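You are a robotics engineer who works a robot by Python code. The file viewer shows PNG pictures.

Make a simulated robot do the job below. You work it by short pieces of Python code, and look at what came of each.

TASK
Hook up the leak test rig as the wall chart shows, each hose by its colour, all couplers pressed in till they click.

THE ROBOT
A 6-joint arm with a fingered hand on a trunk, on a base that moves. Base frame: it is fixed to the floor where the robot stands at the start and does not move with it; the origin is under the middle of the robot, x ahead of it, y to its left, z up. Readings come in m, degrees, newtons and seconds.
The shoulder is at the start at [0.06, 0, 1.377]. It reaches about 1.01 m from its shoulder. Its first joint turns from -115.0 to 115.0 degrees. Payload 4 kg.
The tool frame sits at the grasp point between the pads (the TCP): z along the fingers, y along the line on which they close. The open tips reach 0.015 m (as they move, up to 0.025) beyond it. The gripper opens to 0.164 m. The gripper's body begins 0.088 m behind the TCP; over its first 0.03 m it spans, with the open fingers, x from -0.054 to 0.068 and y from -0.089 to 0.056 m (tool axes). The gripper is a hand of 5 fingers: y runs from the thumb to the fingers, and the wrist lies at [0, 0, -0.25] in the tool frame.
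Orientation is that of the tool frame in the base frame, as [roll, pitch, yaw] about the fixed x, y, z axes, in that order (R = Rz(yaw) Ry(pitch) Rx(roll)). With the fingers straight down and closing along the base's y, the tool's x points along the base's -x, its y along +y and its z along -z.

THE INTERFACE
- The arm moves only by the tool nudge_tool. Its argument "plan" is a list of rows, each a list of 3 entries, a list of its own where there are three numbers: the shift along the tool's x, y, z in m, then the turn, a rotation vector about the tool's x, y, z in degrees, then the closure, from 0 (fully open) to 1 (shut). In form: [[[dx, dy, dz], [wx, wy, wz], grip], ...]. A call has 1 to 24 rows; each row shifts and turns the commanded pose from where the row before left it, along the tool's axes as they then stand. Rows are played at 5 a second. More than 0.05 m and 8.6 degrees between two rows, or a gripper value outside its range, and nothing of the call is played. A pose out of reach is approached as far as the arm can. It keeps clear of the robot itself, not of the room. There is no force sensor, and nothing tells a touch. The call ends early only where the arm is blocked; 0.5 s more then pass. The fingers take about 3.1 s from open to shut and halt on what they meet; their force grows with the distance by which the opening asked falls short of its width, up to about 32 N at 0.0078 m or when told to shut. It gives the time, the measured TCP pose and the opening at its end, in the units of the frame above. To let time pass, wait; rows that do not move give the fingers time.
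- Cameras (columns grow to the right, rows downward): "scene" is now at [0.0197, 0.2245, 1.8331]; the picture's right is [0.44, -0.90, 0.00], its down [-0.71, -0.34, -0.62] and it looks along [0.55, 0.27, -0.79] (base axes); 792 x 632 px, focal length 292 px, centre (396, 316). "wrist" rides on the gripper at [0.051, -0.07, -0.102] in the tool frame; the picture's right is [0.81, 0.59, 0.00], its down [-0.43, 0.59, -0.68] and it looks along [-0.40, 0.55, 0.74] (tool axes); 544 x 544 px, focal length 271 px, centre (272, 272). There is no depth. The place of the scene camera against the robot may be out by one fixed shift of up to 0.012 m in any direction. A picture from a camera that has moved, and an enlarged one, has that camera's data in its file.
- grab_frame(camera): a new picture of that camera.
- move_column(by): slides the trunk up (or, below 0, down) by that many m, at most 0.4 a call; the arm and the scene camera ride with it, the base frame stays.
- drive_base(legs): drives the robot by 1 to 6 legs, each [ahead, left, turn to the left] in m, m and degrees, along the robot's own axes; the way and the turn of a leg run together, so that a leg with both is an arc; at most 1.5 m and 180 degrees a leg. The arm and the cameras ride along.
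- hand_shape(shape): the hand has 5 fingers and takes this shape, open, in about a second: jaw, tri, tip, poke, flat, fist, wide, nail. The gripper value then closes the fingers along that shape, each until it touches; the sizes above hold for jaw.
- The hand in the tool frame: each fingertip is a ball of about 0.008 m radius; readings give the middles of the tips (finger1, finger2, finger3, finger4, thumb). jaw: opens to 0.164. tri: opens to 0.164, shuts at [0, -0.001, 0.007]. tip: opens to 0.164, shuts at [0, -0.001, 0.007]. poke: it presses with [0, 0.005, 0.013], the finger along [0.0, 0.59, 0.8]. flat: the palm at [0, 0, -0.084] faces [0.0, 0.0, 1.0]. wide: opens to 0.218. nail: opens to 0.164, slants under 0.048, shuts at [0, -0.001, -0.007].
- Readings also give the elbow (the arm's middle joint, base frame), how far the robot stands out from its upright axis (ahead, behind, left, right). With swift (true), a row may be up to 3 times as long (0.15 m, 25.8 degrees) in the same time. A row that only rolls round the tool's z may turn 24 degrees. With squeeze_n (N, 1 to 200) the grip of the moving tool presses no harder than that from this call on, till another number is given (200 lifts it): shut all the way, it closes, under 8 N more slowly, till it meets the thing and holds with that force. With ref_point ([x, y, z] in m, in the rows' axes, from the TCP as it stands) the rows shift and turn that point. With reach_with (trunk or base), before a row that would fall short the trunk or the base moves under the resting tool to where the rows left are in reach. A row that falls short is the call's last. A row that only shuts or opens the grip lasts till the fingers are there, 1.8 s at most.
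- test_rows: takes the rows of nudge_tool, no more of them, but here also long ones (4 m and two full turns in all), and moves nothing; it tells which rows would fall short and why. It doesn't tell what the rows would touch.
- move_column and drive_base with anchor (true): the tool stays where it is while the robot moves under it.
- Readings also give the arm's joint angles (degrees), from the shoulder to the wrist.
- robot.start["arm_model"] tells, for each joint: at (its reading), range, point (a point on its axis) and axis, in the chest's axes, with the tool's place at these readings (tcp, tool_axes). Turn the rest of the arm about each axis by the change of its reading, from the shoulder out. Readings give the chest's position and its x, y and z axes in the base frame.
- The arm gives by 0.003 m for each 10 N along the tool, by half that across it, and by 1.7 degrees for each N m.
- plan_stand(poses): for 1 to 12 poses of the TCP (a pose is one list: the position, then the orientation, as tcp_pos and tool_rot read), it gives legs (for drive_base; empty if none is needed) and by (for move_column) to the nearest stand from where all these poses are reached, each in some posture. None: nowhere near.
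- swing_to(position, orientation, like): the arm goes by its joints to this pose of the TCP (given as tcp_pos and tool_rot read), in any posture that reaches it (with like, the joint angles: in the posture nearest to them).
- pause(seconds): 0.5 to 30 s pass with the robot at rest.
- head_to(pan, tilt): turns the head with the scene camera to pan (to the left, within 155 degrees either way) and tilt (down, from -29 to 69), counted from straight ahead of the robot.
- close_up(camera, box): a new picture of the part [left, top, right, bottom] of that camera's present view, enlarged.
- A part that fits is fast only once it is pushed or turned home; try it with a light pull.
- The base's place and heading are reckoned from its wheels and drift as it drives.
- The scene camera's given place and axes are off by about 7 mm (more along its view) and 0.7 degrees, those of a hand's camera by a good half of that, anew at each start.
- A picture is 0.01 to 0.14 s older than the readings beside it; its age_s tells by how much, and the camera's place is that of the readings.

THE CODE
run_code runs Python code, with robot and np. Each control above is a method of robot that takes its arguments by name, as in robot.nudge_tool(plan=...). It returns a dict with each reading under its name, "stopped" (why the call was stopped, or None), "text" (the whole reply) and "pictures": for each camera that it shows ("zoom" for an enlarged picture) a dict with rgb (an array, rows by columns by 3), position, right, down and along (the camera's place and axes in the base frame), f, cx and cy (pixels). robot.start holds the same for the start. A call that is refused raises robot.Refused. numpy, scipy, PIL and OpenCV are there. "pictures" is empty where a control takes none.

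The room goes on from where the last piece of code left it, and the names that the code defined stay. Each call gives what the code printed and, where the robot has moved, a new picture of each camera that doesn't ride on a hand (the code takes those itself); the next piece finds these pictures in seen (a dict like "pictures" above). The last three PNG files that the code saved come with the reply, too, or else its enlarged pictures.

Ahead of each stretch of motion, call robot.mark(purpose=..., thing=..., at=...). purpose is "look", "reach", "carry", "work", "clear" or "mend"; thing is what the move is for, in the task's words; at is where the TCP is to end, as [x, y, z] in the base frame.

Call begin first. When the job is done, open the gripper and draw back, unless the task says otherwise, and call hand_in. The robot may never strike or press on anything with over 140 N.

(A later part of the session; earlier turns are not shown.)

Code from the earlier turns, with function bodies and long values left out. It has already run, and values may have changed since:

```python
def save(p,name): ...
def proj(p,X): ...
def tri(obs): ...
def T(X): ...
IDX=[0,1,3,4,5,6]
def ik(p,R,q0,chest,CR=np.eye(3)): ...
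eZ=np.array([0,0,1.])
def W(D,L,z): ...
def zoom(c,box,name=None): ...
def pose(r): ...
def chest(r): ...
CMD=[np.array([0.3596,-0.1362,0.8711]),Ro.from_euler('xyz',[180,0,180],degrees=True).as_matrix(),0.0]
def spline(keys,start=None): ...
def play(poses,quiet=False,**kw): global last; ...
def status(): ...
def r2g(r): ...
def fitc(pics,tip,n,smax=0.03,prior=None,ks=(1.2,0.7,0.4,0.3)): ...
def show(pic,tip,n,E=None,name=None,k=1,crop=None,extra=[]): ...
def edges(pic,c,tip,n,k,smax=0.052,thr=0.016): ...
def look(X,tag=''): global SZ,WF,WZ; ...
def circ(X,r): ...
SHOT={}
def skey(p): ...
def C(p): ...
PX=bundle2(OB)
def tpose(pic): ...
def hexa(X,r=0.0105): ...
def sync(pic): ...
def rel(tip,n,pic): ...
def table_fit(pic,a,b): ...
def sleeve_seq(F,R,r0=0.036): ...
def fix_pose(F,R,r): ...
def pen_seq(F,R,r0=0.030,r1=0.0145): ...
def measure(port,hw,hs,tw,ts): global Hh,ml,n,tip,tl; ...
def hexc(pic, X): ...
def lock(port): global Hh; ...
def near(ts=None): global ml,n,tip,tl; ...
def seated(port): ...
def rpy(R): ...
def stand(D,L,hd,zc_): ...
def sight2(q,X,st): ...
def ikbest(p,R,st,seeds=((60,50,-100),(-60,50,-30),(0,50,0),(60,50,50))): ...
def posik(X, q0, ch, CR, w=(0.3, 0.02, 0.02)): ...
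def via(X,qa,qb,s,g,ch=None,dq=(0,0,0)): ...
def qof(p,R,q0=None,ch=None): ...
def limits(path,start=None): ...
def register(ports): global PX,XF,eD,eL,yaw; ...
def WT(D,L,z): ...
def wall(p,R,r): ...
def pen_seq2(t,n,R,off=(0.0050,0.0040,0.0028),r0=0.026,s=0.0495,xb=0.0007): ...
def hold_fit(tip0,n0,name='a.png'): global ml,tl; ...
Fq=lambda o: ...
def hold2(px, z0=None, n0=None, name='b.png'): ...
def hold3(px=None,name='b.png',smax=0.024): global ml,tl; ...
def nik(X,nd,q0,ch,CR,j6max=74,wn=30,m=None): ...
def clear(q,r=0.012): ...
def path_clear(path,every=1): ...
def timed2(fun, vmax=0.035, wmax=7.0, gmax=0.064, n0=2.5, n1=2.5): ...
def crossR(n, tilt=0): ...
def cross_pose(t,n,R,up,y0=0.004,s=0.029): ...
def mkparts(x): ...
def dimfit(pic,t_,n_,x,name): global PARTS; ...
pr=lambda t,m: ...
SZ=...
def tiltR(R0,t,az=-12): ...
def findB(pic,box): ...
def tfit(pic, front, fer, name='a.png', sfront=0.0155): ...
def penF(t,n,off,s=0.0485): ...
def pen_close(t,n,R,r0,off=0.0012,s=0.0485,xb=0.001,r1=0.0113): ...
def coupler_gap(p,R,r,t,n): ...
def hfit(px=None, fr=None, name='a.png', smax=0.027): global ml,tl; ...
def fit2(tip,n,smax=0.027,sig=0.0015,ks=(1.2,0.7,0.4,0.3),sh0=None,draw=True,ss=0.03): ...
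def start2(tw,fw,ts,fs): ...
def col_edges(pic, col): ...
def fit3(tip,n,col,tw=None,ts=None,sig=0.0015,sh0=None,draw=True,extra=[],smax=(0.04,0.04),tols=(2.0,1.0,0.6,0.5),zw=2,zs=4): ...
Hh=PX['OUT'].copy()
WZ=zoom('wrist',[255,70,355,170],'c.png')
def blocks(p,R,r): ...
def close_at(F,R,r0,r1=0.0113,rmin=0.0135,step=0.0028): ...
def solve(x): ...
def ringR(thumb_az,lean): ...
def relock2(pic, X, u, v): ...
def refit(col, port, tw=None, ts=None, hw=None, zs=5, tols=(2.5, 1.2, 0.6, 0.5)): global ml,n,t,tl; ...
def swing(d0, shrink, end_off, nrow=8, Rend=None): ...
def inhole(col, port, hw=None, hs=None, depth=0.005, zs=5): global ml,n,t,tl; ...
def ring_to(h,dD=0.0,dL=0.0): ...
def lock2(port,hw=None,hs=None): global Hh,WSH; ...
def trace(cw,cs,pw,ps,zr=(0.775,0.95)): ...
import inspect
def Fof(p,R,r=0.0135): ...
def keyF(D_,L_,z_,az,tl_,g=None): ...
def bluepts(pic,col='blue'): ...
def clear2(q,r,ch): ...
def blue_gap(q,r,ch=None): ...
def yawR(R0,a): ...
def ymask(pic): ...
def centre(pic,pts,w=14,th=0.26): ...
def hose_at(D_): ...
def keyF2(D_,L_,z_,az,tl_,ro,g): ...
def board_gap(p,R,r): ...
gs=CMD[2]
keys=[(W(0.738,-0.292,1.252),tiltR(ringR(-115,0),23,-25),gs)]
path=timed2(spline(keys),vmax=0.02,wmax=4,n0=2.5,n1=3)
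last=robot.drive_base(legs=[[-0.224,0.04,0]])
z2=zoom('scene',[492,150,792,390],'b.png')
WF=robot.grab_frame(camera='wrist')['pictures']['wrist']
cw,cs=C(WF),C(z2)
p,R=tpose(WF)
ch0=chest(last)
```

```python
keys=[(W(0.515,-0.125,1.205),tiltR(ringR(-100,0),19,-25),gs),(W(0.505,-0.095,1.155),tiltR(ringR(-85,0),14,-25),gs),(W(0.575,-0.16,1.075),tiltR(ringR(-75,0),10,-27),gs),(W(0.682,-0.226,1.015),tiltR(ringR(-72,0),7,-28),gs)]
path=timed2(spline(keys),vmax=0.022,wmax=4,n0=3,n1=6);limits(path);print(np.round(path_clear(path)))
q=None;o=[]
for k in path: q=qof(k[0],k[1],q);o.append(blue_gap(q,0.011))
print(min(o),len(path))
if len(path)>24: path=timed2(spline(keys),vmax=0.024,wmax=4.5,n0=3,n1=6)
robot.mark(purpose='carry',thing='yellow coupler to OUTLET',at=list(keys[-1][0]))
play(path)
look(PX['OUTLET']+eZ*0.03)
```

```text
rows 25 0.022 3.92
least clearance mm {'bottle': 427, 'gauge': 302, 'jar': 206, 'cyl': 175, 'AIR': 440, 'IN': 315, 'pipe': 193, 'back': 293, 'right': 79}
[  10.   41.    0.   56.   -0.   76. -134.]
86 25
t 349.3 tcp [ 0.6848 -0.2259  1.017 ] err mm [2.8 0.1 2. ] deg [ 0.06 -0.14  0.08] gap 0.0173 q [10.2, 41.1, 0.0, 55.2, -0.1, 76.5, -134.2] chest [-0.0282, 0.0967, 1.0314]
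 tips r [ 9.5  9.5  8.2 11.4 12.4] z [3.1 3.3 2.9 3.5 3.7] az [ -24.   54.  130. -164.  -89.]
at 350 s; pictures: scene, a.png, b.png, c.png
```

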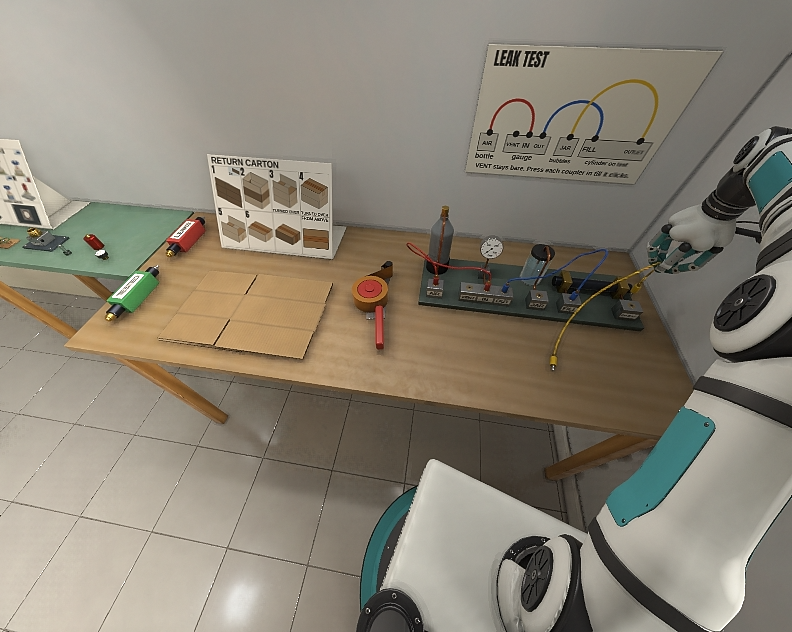

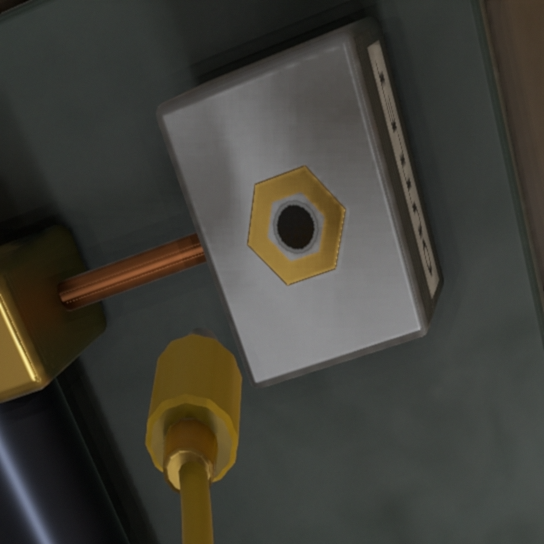

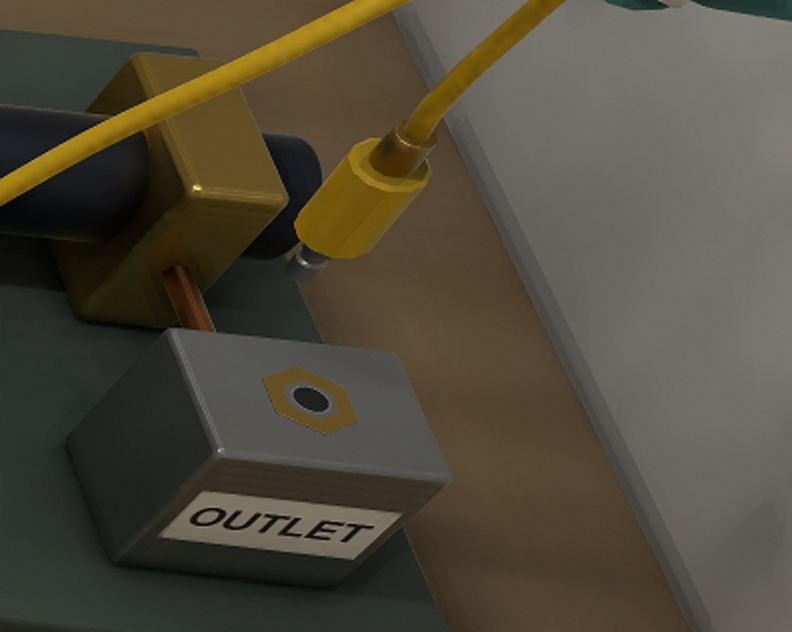

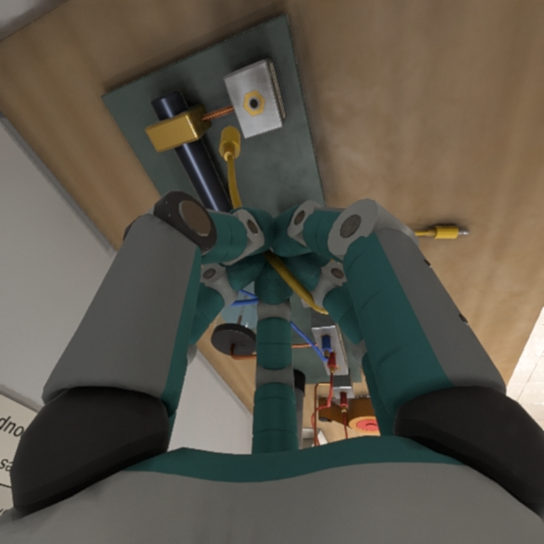

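```python
old=np.asarray(SZ['rgb']).astype(float)
look(PX['OUTLET']+eZ*0.03)
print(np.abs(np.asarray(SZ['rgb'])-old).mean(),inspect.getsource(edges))
```

```text
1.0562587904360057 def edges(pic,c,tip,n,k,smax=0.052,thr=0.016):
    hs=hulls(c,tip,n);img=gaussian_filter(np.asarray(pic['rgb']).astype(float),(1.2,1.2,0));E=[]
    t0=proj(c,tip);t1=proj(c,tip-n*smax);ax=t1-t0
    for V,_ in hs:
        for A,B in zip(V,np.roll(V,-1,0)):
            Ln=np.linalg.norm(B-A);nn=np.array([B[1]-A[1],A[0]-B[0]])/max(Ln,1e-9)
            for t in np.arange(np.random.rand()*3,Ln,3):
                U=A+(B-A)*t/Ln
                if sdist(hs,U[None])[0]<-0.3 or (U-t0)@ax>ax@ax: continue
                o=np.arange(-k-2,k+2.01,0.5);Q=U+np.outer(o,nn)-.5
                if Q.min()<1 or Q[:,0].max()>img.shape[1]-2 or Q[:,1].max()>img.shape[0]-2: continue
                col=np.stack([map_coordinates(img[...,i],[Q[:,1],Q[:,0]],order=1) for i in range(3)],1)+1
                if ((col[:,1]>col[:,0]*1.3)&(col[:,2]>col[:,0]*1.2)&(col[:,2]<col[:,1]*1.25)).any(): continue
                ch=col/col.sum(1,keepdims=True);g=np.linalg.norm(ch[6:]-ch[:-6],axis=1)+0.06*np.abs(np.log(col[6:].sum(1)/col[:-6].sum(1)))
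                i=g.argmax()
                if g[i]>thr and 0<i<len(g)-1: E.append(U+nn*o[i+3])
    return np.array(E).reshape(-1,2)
at 351 s; pictures: a.png, b.png, c.png
```

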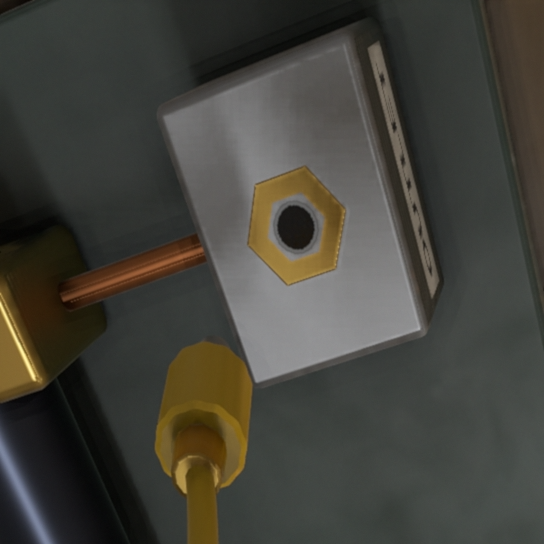

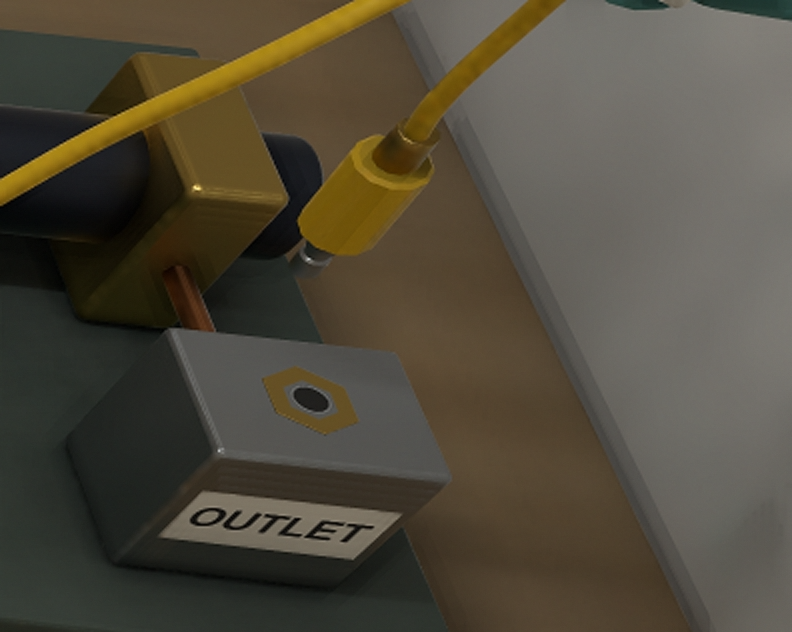

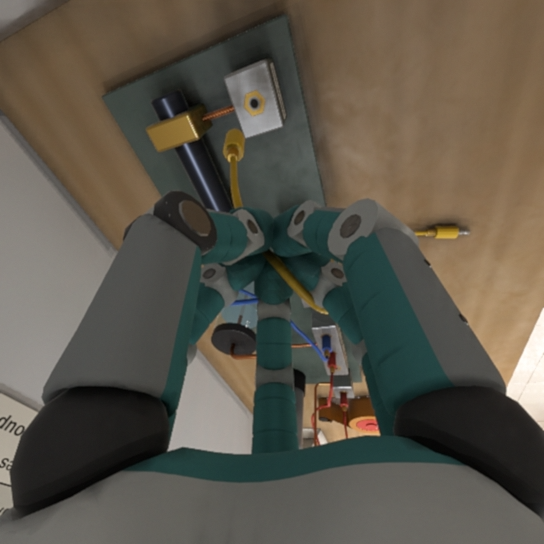

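```python
lock2('OUTLET',(296,227),(310,399));sync(WZ)
t,n,sh=start2((212,350),(197,470),(301,270),(417,134));print(T(t),T(n),T(sh)*1000)
def yfit(t,n,zs=3,smax=0.044,ks=(1.5,0.9,0.5,0.35),prior=None):
    t,n,E=fitc([WZ,SZ],t,n,smax=smax,ks=ks,prior=prior)
    show(WZ,t,n,E[0],'a.png',2,extra=[circ(Hh,0.0035),hexa(Hh)]);u,v=proj(C(SZ),t-n*0.012).astype(int);w=440//zs;show(SZ,t,n,E[1],'b.png',zs,(u-w,v-w,u+w,v+w),extra=[circ(Hh,0.0035),hexa(Hh)])
    print('tip-hole',T(t-Hh)*1000,'ball-hole',T(t-n*0.0032-Hh)*1000,'axis',T(n),'tilt',round(np.degrees(np.arccos(-n[2])),1),[len(e) for e in E]);return t,n
t,n=yfit(t,n);tl,ml=CMD[1].T@(t-CMD[0]),CMD[1].T@n;print(np.round(tl*1000,1),T(t-CMD[0]))
```

```text
[ 0.1 -0.2 -0.1] 72 [0.8 1.4 0.9] 72 
sync shift mm [1.4 1.  0.7] cam-vs-reading [-1.4  0.9 -1.3] [ 0.19 -0.27 -0.11]
[ 0.7258 -0.2587  0.867 ] [ 0.1188 -0.1501 -0.9815] [0.2 0.1 0.1]
tip-hole [16.7 11.7 25. ] ball-hole [16.3 12.2 28.1] axis [ 0.1129 -0.1653 -0.9798] tilt 11.5 [92, 114]
[-16.  -31.4 153.8] [ 0.042  -0.0334 -0.1484]
at 351 s; pictures: a.png, b.png
```

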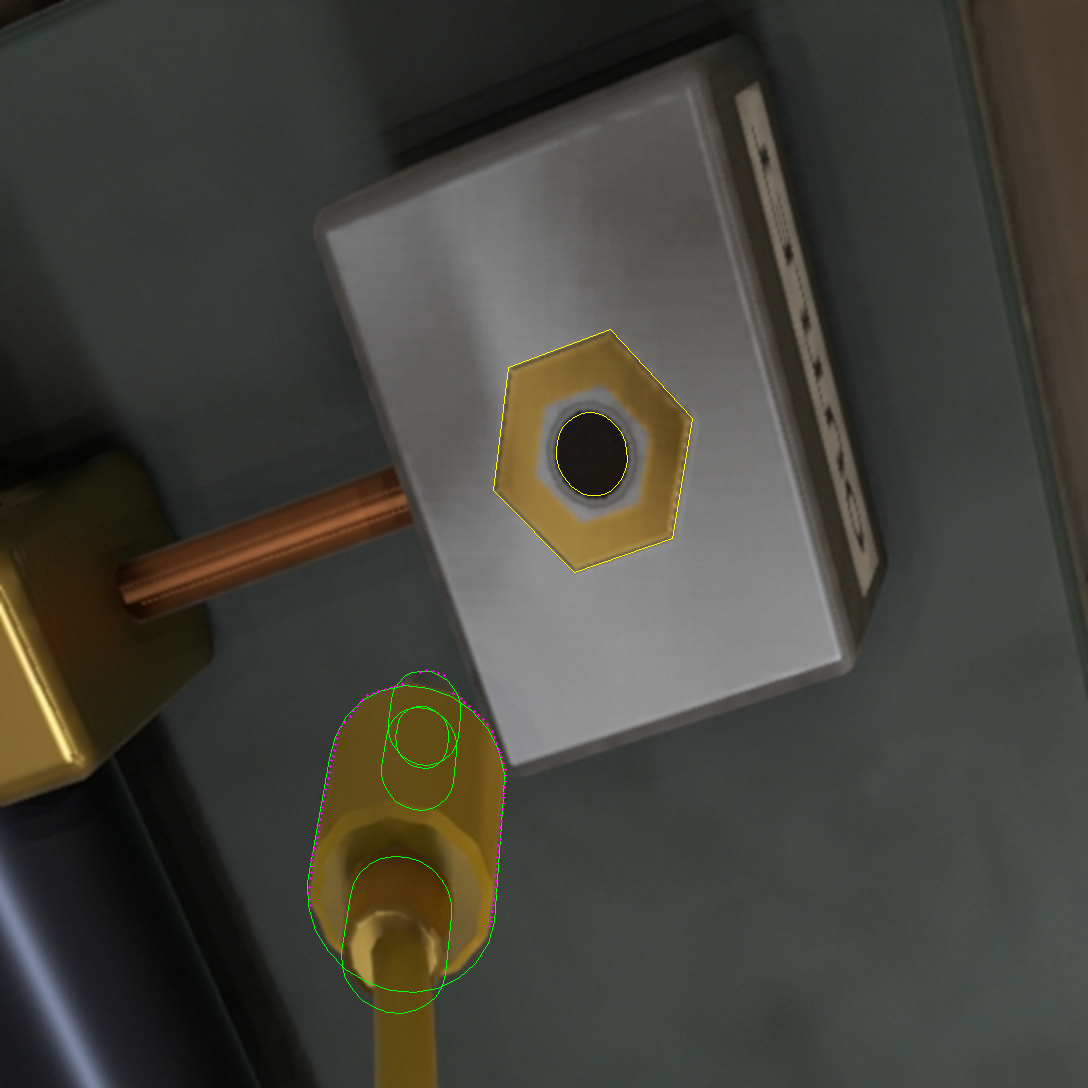

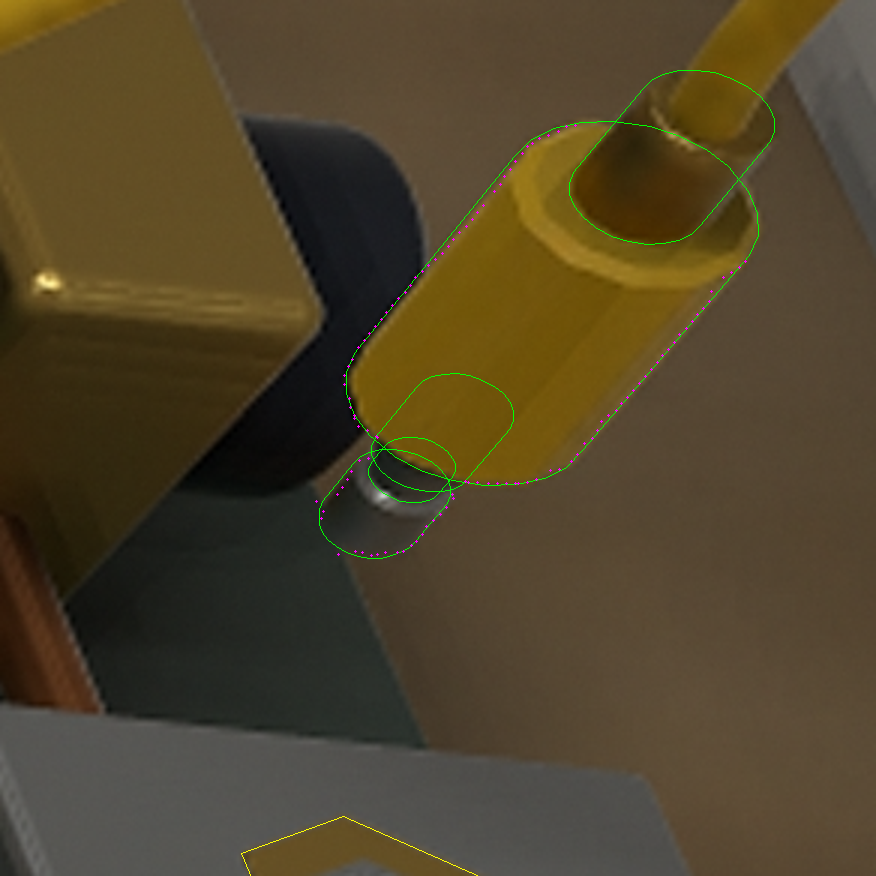

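```python
d=W(-0.0167,-0.012,-0.0205);p0=CMD[0].copy();R=CMD[1]
path=[(p0+d*(10*s**3-15*s**4+6*s**5),R,gs) for s in np.linspace(0,1,10)[1:]]
robot.mark(purpose='carry',thing='yellow coupler to OUTLET',at=list(path[-1][0]))
play(path)
```

```text
t 352.6 tcp [ 0.6666 -0.2375  0.9945] err mm [-0.1 -0.5 -0.7] deg [ 0.05  0.09 -0.04] gap 0.0173 q [11.8, 39.1, 0.0, 61.5, 0.2, 72.0, -135.9] chest [-0.0283, 0.0966, 1.0314]
 tips r [ 9.5  9.5  8.2 11.4 12.4] z [3.1 3.3 2.9 3.5 3.7] az [ -24.   54.  130. -164.  -89.]
at 353 s; pictures: scene
```

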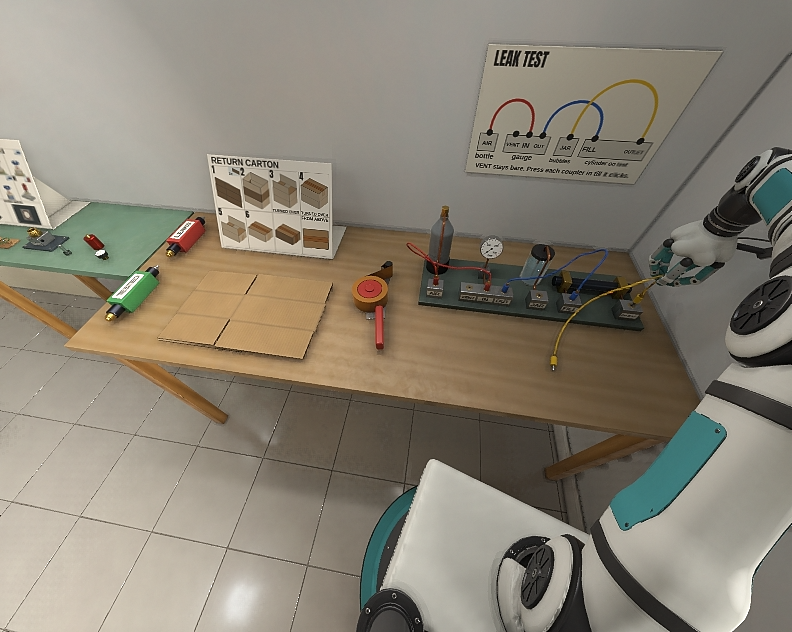

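```python
look(Hh+eZ*0.016);save(WZ,'c.png')
c=C(WZ);p0,R0=tpose(WZ);hw=proj(c,p0+R0@(CMD[1].T@(PX['OUTLET']-CMD[0])))
lock2('OUTLET',hw);sync(WZ)
t,n=yfit(CMD[0]+CMD[1]@tl,CMD[1]@ml);tl,ml=CMD[1].T@(t-CMD[0]),CMD[1].T@n
```

```text
[ 0.1 -0.2 -0.1] 64 [0.5 0.5 0.3] 49 
sync shift mm [-0.6  0.1 -0.9] cam-vs-reading [-0.5  0.6 -0.2] [-0.09  0.   -0.05]
tip-hole [-1.4 -0.2  3.3] ball-hole [-1.7  0.4  6.4] axis [ 0.111  -0.1623 -0.9805] tilt 11.3 [65, 112]
at 354 s; pictures: c.png, a.png, b.png
```

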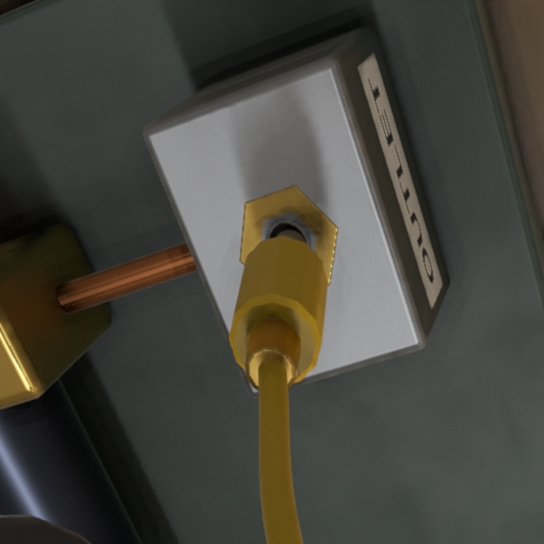

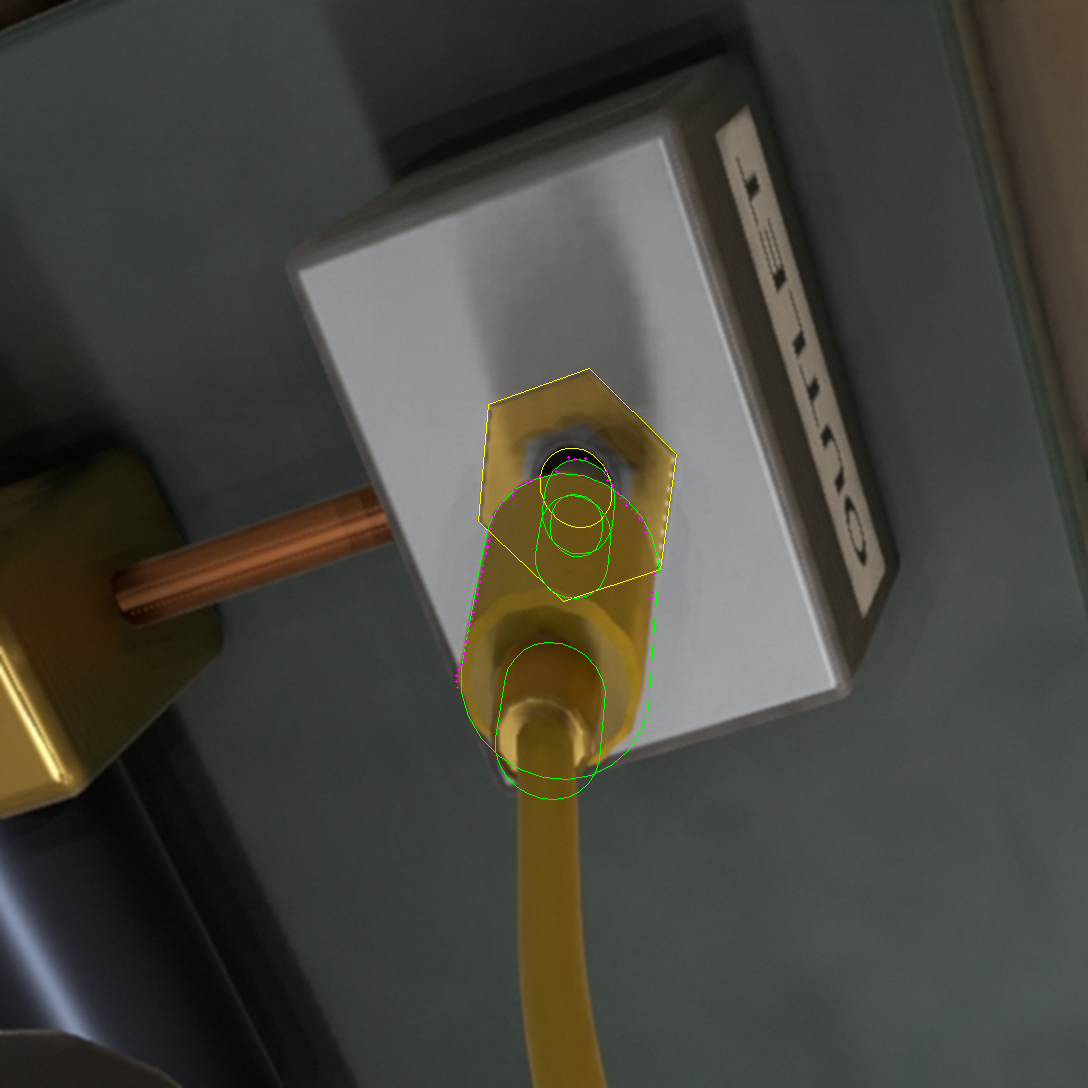

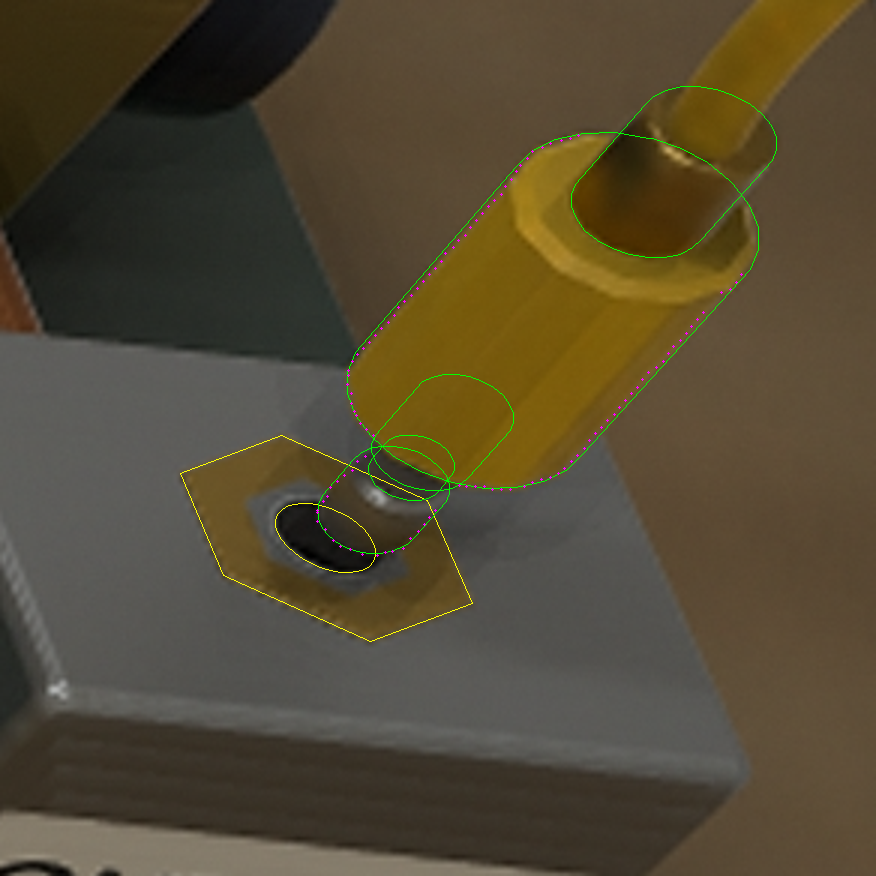

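```python
for i in range(3):
    look(Hh+eZ*0.016);lock2('OUTLET',hw);t,n=yfit(t,n,ks=(1.2,0.6,0.4))
```

```text
[ 0.1 -0.2 -0.1] 64 [0.5 0.5 0.3] 49 
tip-hole [-1.3 -0.2  3.3] ball-hole [-1.7  0.3  6.4] axis [ 0.112  -0.1642 -0.98  ] tilt 11.5 [67, 115]
[ 0.1 -0.2 -0.1] 64 [0.5 0.5 0.3] 49 
tip-hole [-1.3 -0.2  3.2] ball-hole [-1.6  0.3  6.4] axis [ 0.1135 -0.1635 -0.98  ] tilt 11.5 [71, 115]
[ 0.1 -0.2 -0.1] 64 [0.5 0.5 0.3] 49 
tip-hole [-1.3 -0.2  3.3] ball-hole [-1.6  0.3  6.4] axis [ 0.1133 -0.1628 -0.9801] tilt 11.4 [72, 121]
at 354 s; pictures: c.png, a.png, b.png
```

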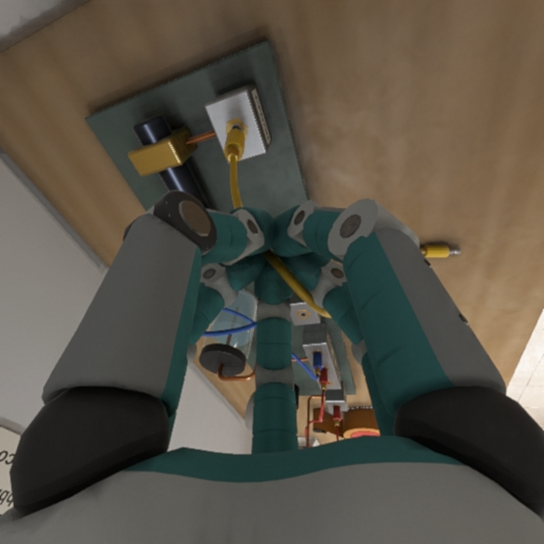

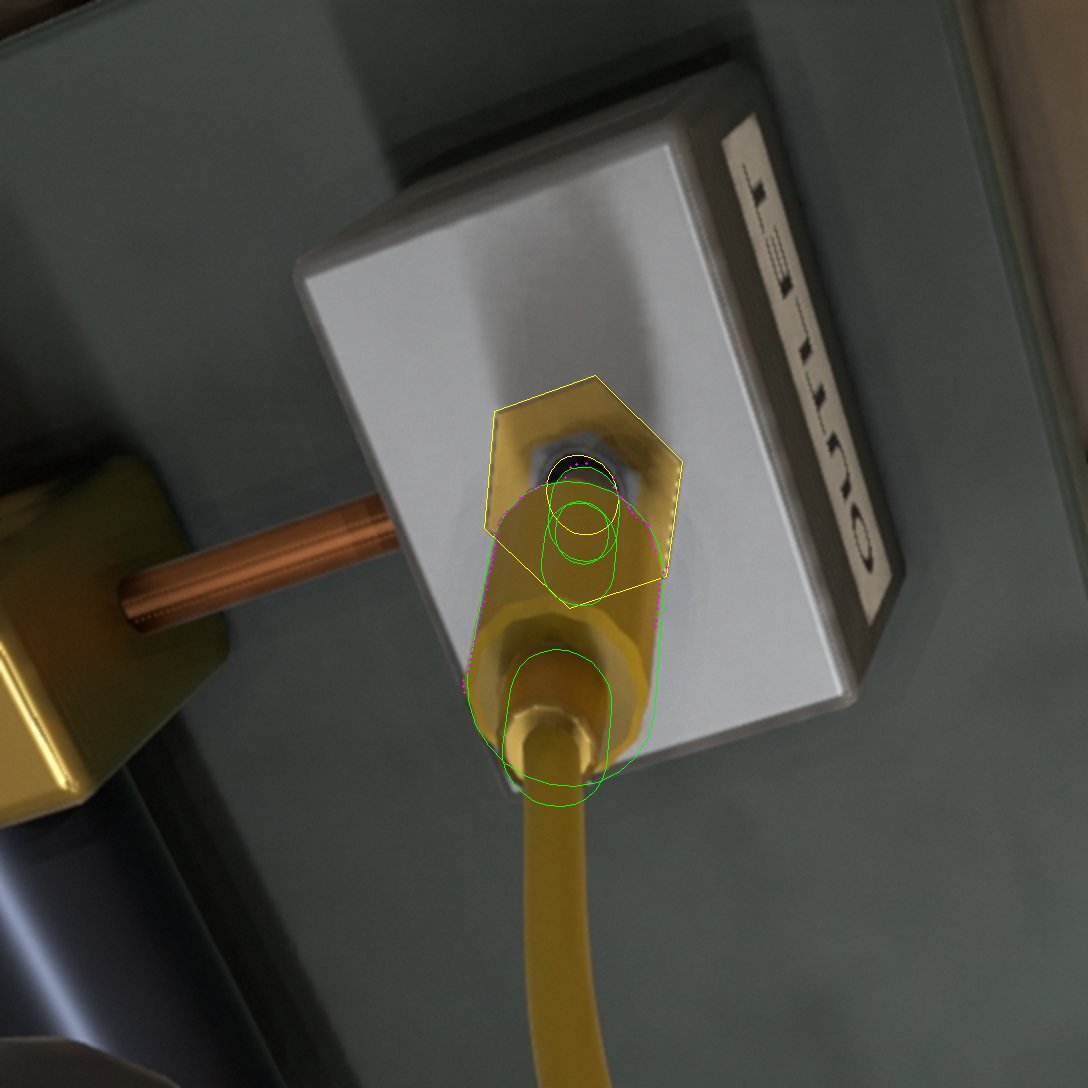

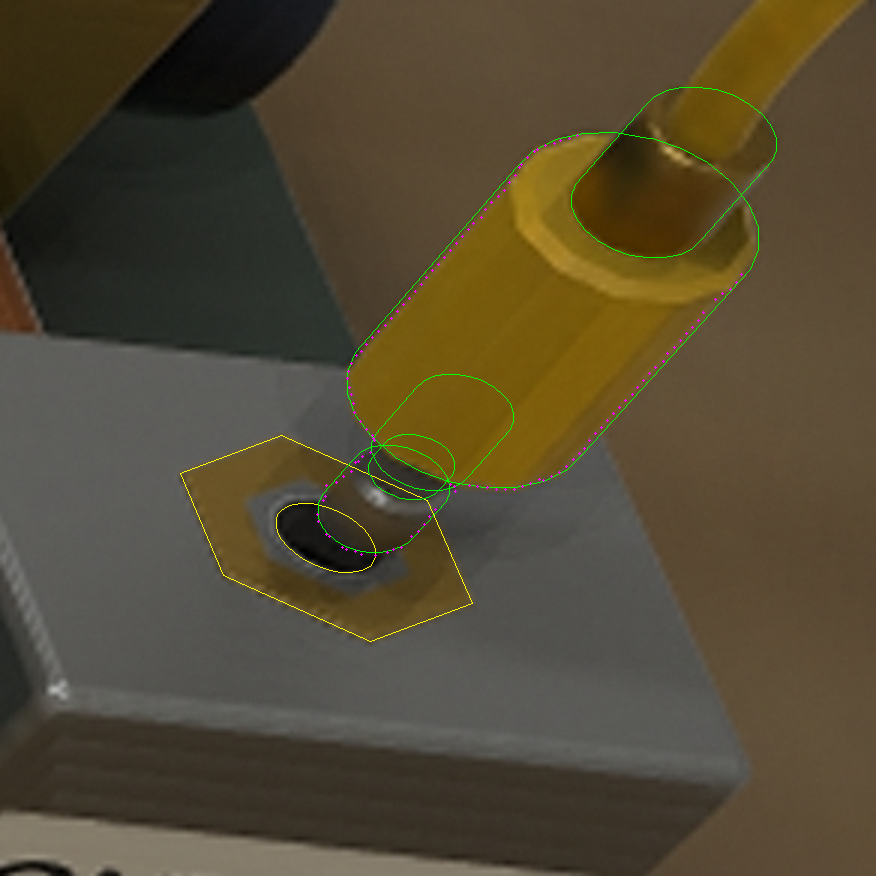

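```python
R=CMD[1];rg=CMD[0]+R@np.array([0,0,0.007]);o=rg-Hh;o[2]=0;print(T(o)*1000)
dm=W(0.0016,-0.0003,0);off=o+dm+W(0.0118,-0.017,0)
pre=[(CMD[0]+dm*0.4-eZ*0.0004,R,gs),(CMD[0]+dm*0.9-eZ*0.0012,R,gs),(CMD[0]+dm-eZ*0.0022,R,gs)]
path=pre+swing(dm-eZ*0.0078,0.005,off,nrow=6)
print([T(k[0]-CMD[0]).round(4).tolist() for k in path])
robot.mark(purpose='work',thing='yellow coupler into OUTLET',at=list(path[-1][0]))
play(path)
look(Hh+eZ*0.016);save(WZ,'c.png')
c=C(WZ);p0,R0=tpose(WZ);hw=proj(c,p0+R0@(CMD[1].T@(PX['OUTLET']-CMD[0])))
lock2('OUTLET',hw);sync(WZ)
t,n=yfit(Hh-eZ*0.004,-eZ,ks=(3,2,1.2,0.6,0.4))
```

```text
[-41.9  32.8   0. ]
radius 146.6 start angle 20.7
[[0.0006, -0.0001, -0.0004], [0.0014, -0.0003, -0.0012], [0.0016, -0.0003, -0.0022], [0.0008, -0.0002, -0.0039], [0.0016, -0.0003, -0.0078], [0.0032, -0.0025, -0.0081], [0.0053, -0.0055, -0.0079], [0.0076, -0.009, -0.0076], [0.01, -0.0124, -0.0074], [0.012, -0.0153, -0.0072], [0.0134, -0.0173, -0.0071]]
t 356.2 tcp [ 0.6794 -0.2557  0.9871] err mm [-0.1 -1.6 -0. ] deg [-0.02  0.04  0.02] gap 0.0173 q [12.6, 43.4, 0.0, 55.4, 0.2, 73.9, -136.7] chest [-0.0283, 0.0966, 1.0314]
 tips r [ 9.5  9.5  8.2 11.4 12.4] z [3.1 3.3 2.9 3.5 3.7] az [ -24.   54.  130. -164.  -89.]
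[ 0.1 -0.2 -0.1] 64 [1.4 1.  0.6] 50 
sync shift mm [-1.1  0.4 -0. ] cam-vs-reading [-0.9  2.   0. ] [-0.07  0.07 -0.03]
tip-hole [ 0.4 -0.1 -3.2] ball-hole [ 0.7 -0.2  0. ] axis [-0.106   0.0189 -0.9942] tilt 6.2 [87, 97]
at 356 s; pictures: scene, c.png, a.png, b.png
```

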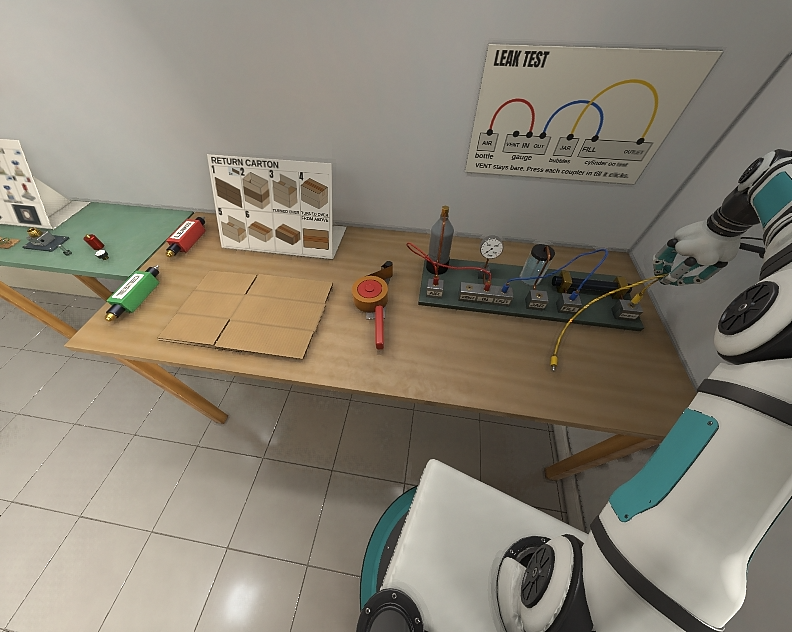

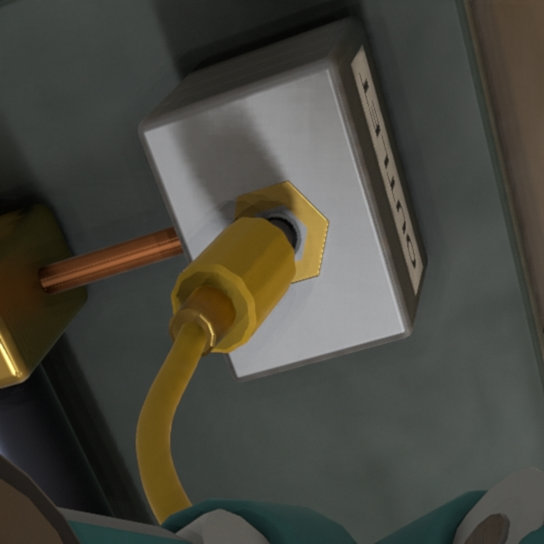

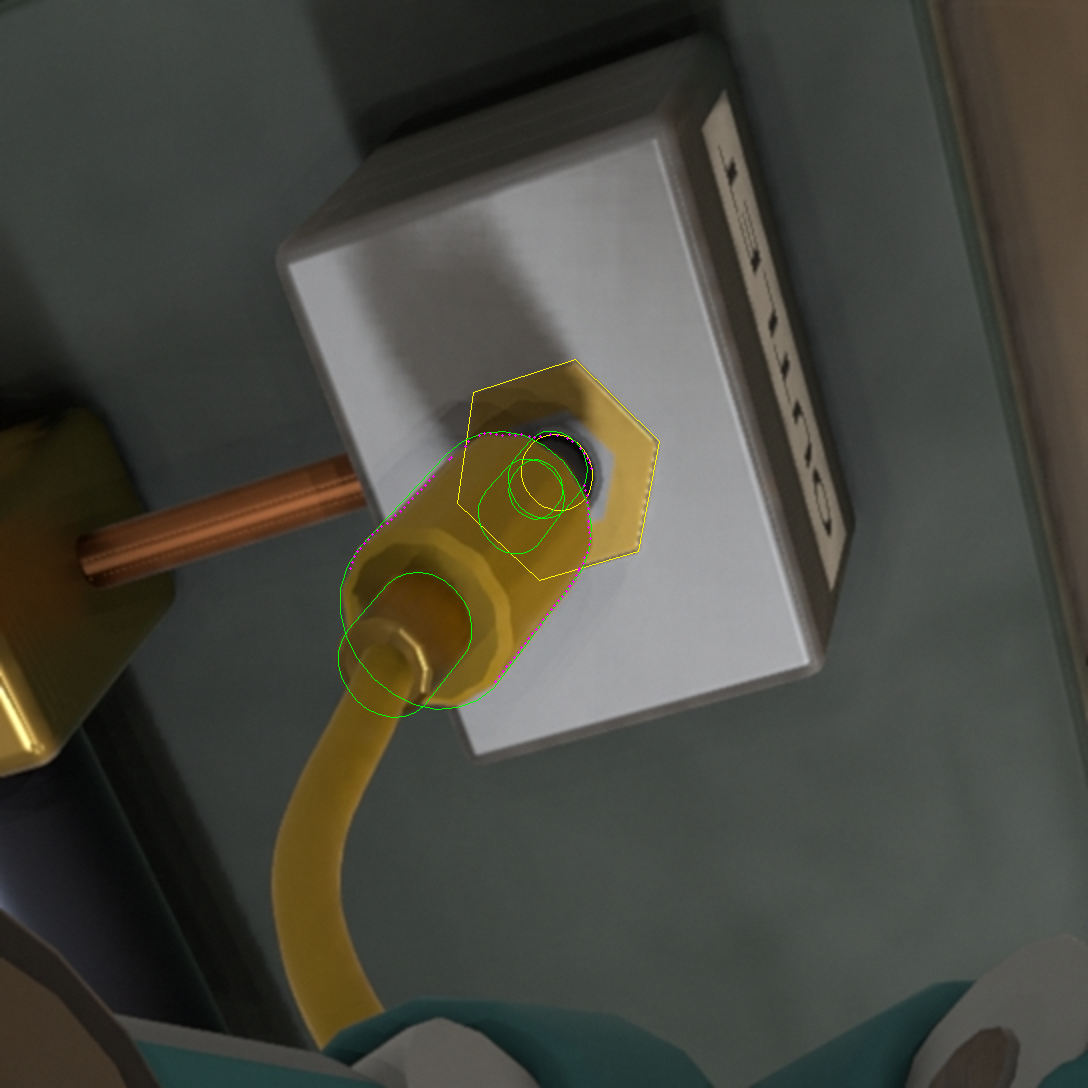

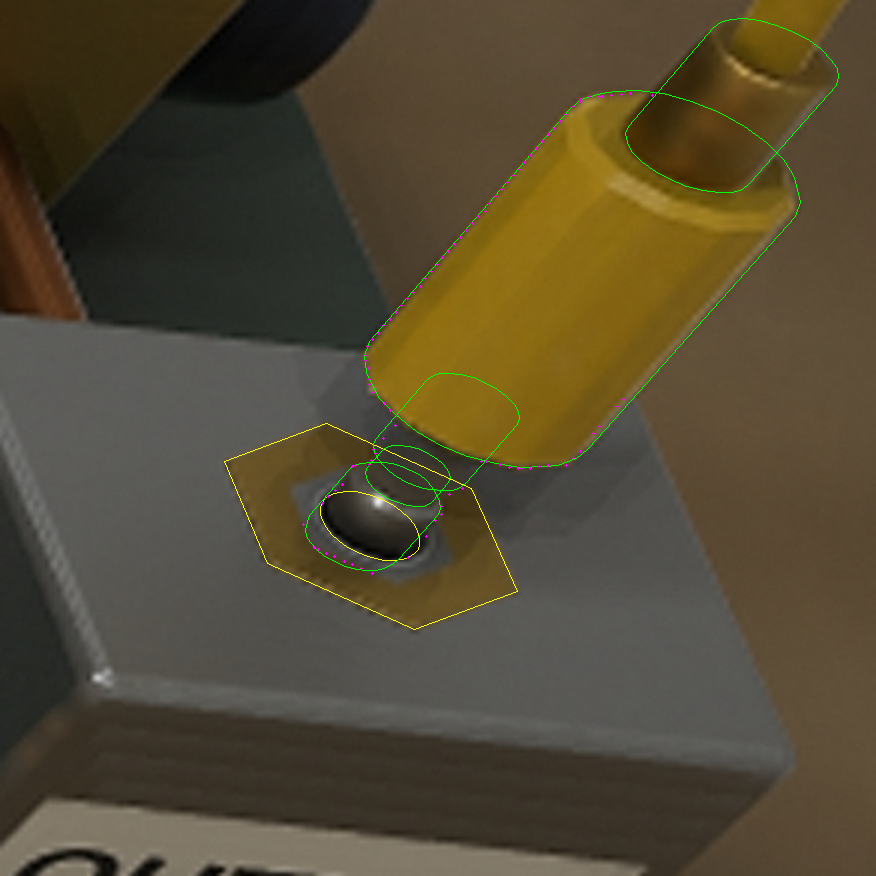

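```python
R=CMD[1];p0=CMD[0].copy();d=W(-0.008,0.0015,-0.003)
path=[(p0+d*s,R,gs) for s in (0.15,0.45,0.8,1.0)]
play(path)
def ylook(port,depth=0.004,n0=None):
    global t,n
    look(Hh+eZ*0.016);save(WZ,'c.png')
    c=C(WZ);p0,R0=tpose(WZ);hw=proj(c,p0+R0@(CMD[1].T@(PX[port]-CMD[0])))
    lock2(port,hw);sync(WZ)
    t,n=yfit(Hh-eZ*depth,-eZ if n0 is None else n0,ks=(3,2,1.2,0.6,0.4),prior=lambda t,m:np.repeat(((t-m*((t-Hh)[2]/m[2]))-Hh)[:2]/0.0003,4))
    print('ring-hole',T(CMD[0]+CMD[1]@np.mean(last['fingertips'],0)-Hh)*1000)
ylook('OUTLET')
```

```text
t 357.3 tcp [ 0.6713 -0.2538  0.9852] err mm [ 0.8 -1.5  1.1] deg [-0.16 -0.08 -0.2 ] gap 0.0173 q [12.8, 41.8, 0.0, 58.4, 0.3, 72.5, -136.9] chest [-0.0283, 0.0966, 1.0314]
 tips r [ 9.5  9.5  8.2 11.4 12.4] z [3.1 3.3 2.9 3.5 3.7] az [ -24.   54.  130. -164.  -89.]
[ 0.  -0.3 -0. ] 64 [0.7 1.2 0.6] 50 
sync shift mm [ 0.4 -0.1  2.2] cam-vs-reading [-0.5  1.4  1.1] [-0.05 -0.03  0.07]
tip-hole [ 0.4 -0.1 -3.2] ball-hole [ 0.6 -0.2  0. ] axis [-0.0681  0.0193 -0.9975] tilt 4.1 [96, 111]
ring-hole [-36.9  16.5 140.8]
at 357 s; pictures: scene, c.png, a.png, b.png
```

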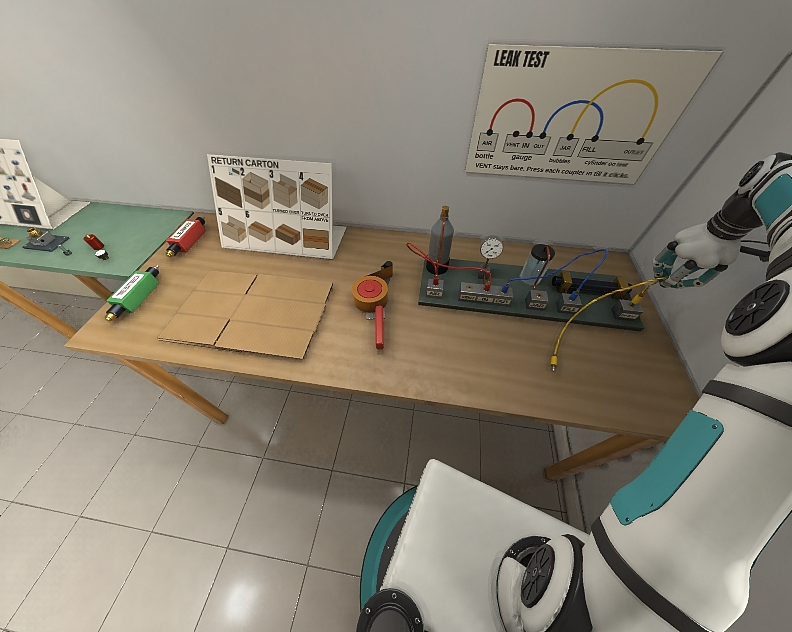

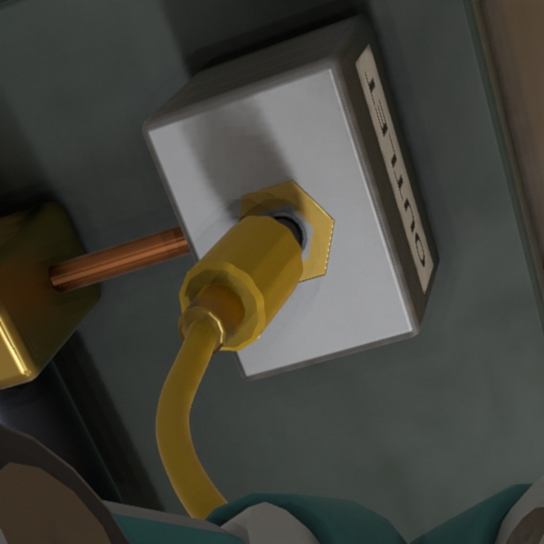

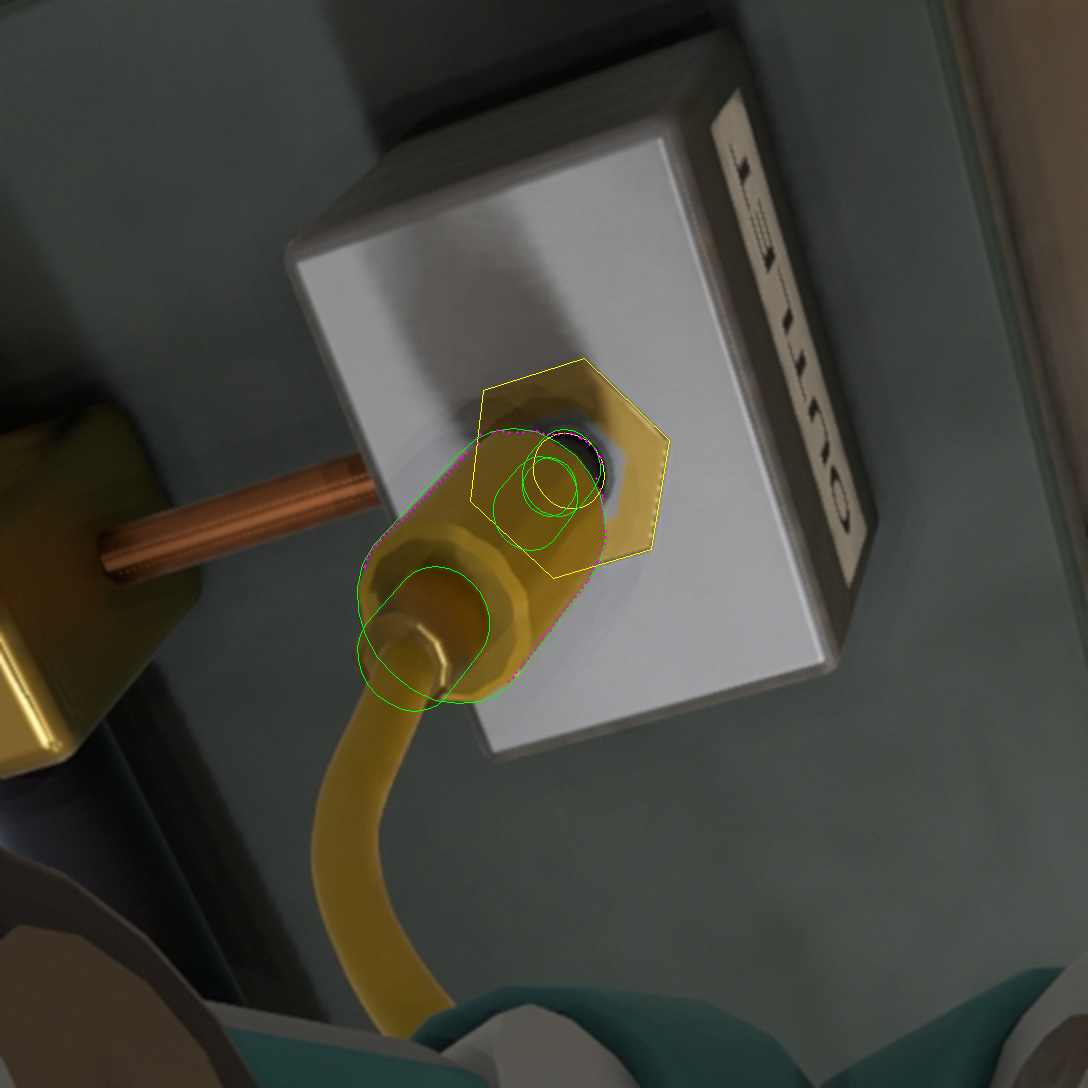

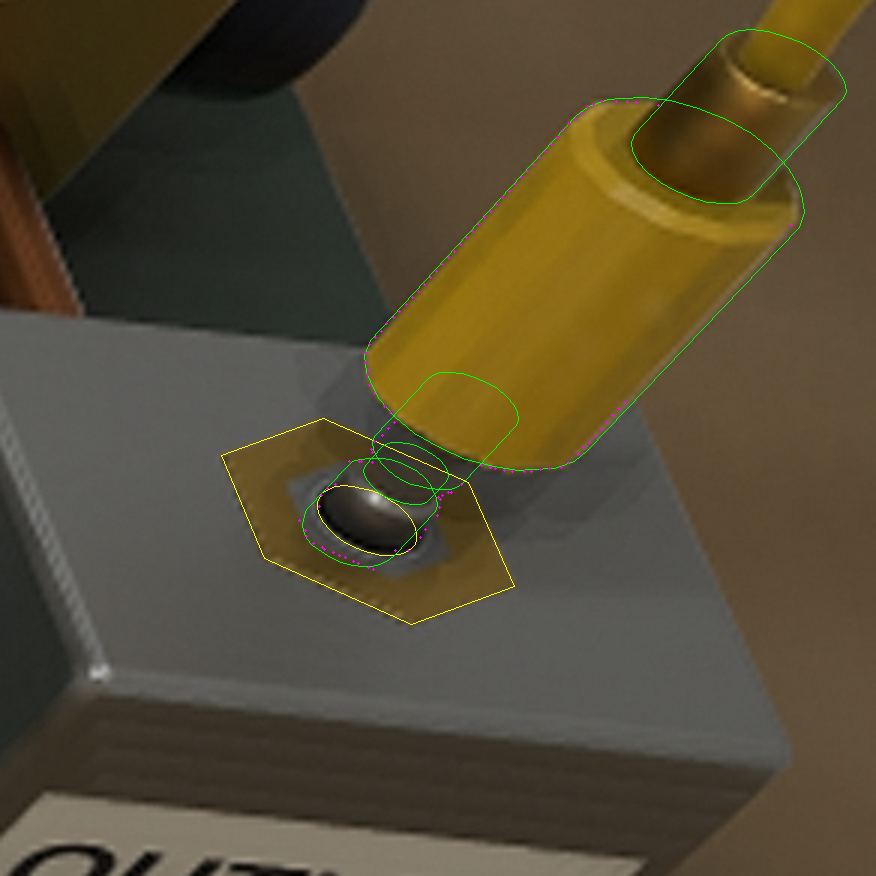

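```python
robot.mark(purpose='work',thing='yellow coupler into OUTLET',at=list(CMD[0]))
play([(CMD[0],CMD[1],r2g(0.0158))])
ft=np.array(last['fingertips']);print(np.linalg.norm(ft[1]-ft[2]))
ylook('OUTLET');save(WF,'c.png')
```

```text
t 357.7 tcp [ 0.6715 -0.2539  0.9852] err mm [ 0.7 -1.5 -1.1] deg [-0.21 -0.07 -0.13] gap 0.0173 q [12.8, 41.8, 0.0, 58.3, 0.3, 72.6, -136.9] chest [-0.0283, 0.0966, 1.0314]
 tips r [ 9.5  9.5  8.2 11.4 12.4] z [3.1 3.3 2.9 3.5 3.7] az [ -24.   54.  130. -164.  -89.]
0.010996817721504707
[ 0.  -0.2 -0. ] 64 [0.8 1.2 0.6] 49 
sync shift mm [ 0.1 -0.1  0.1] cam-vs-reading [-0.6  1.4  1.2] [-0.    0.01 -0.01]
tip-hole [ 0.4 -0.1 -3.2] ball-hole [ 0.6 -0.2 -0. ] axis [-0.0631  0.0209 -0.9978] tilt 3.8 [84, 112]
ring-hole [-36.8  16.5 140.8]
at 358 s; pictures: scene, a.png, b.png, c.png
```

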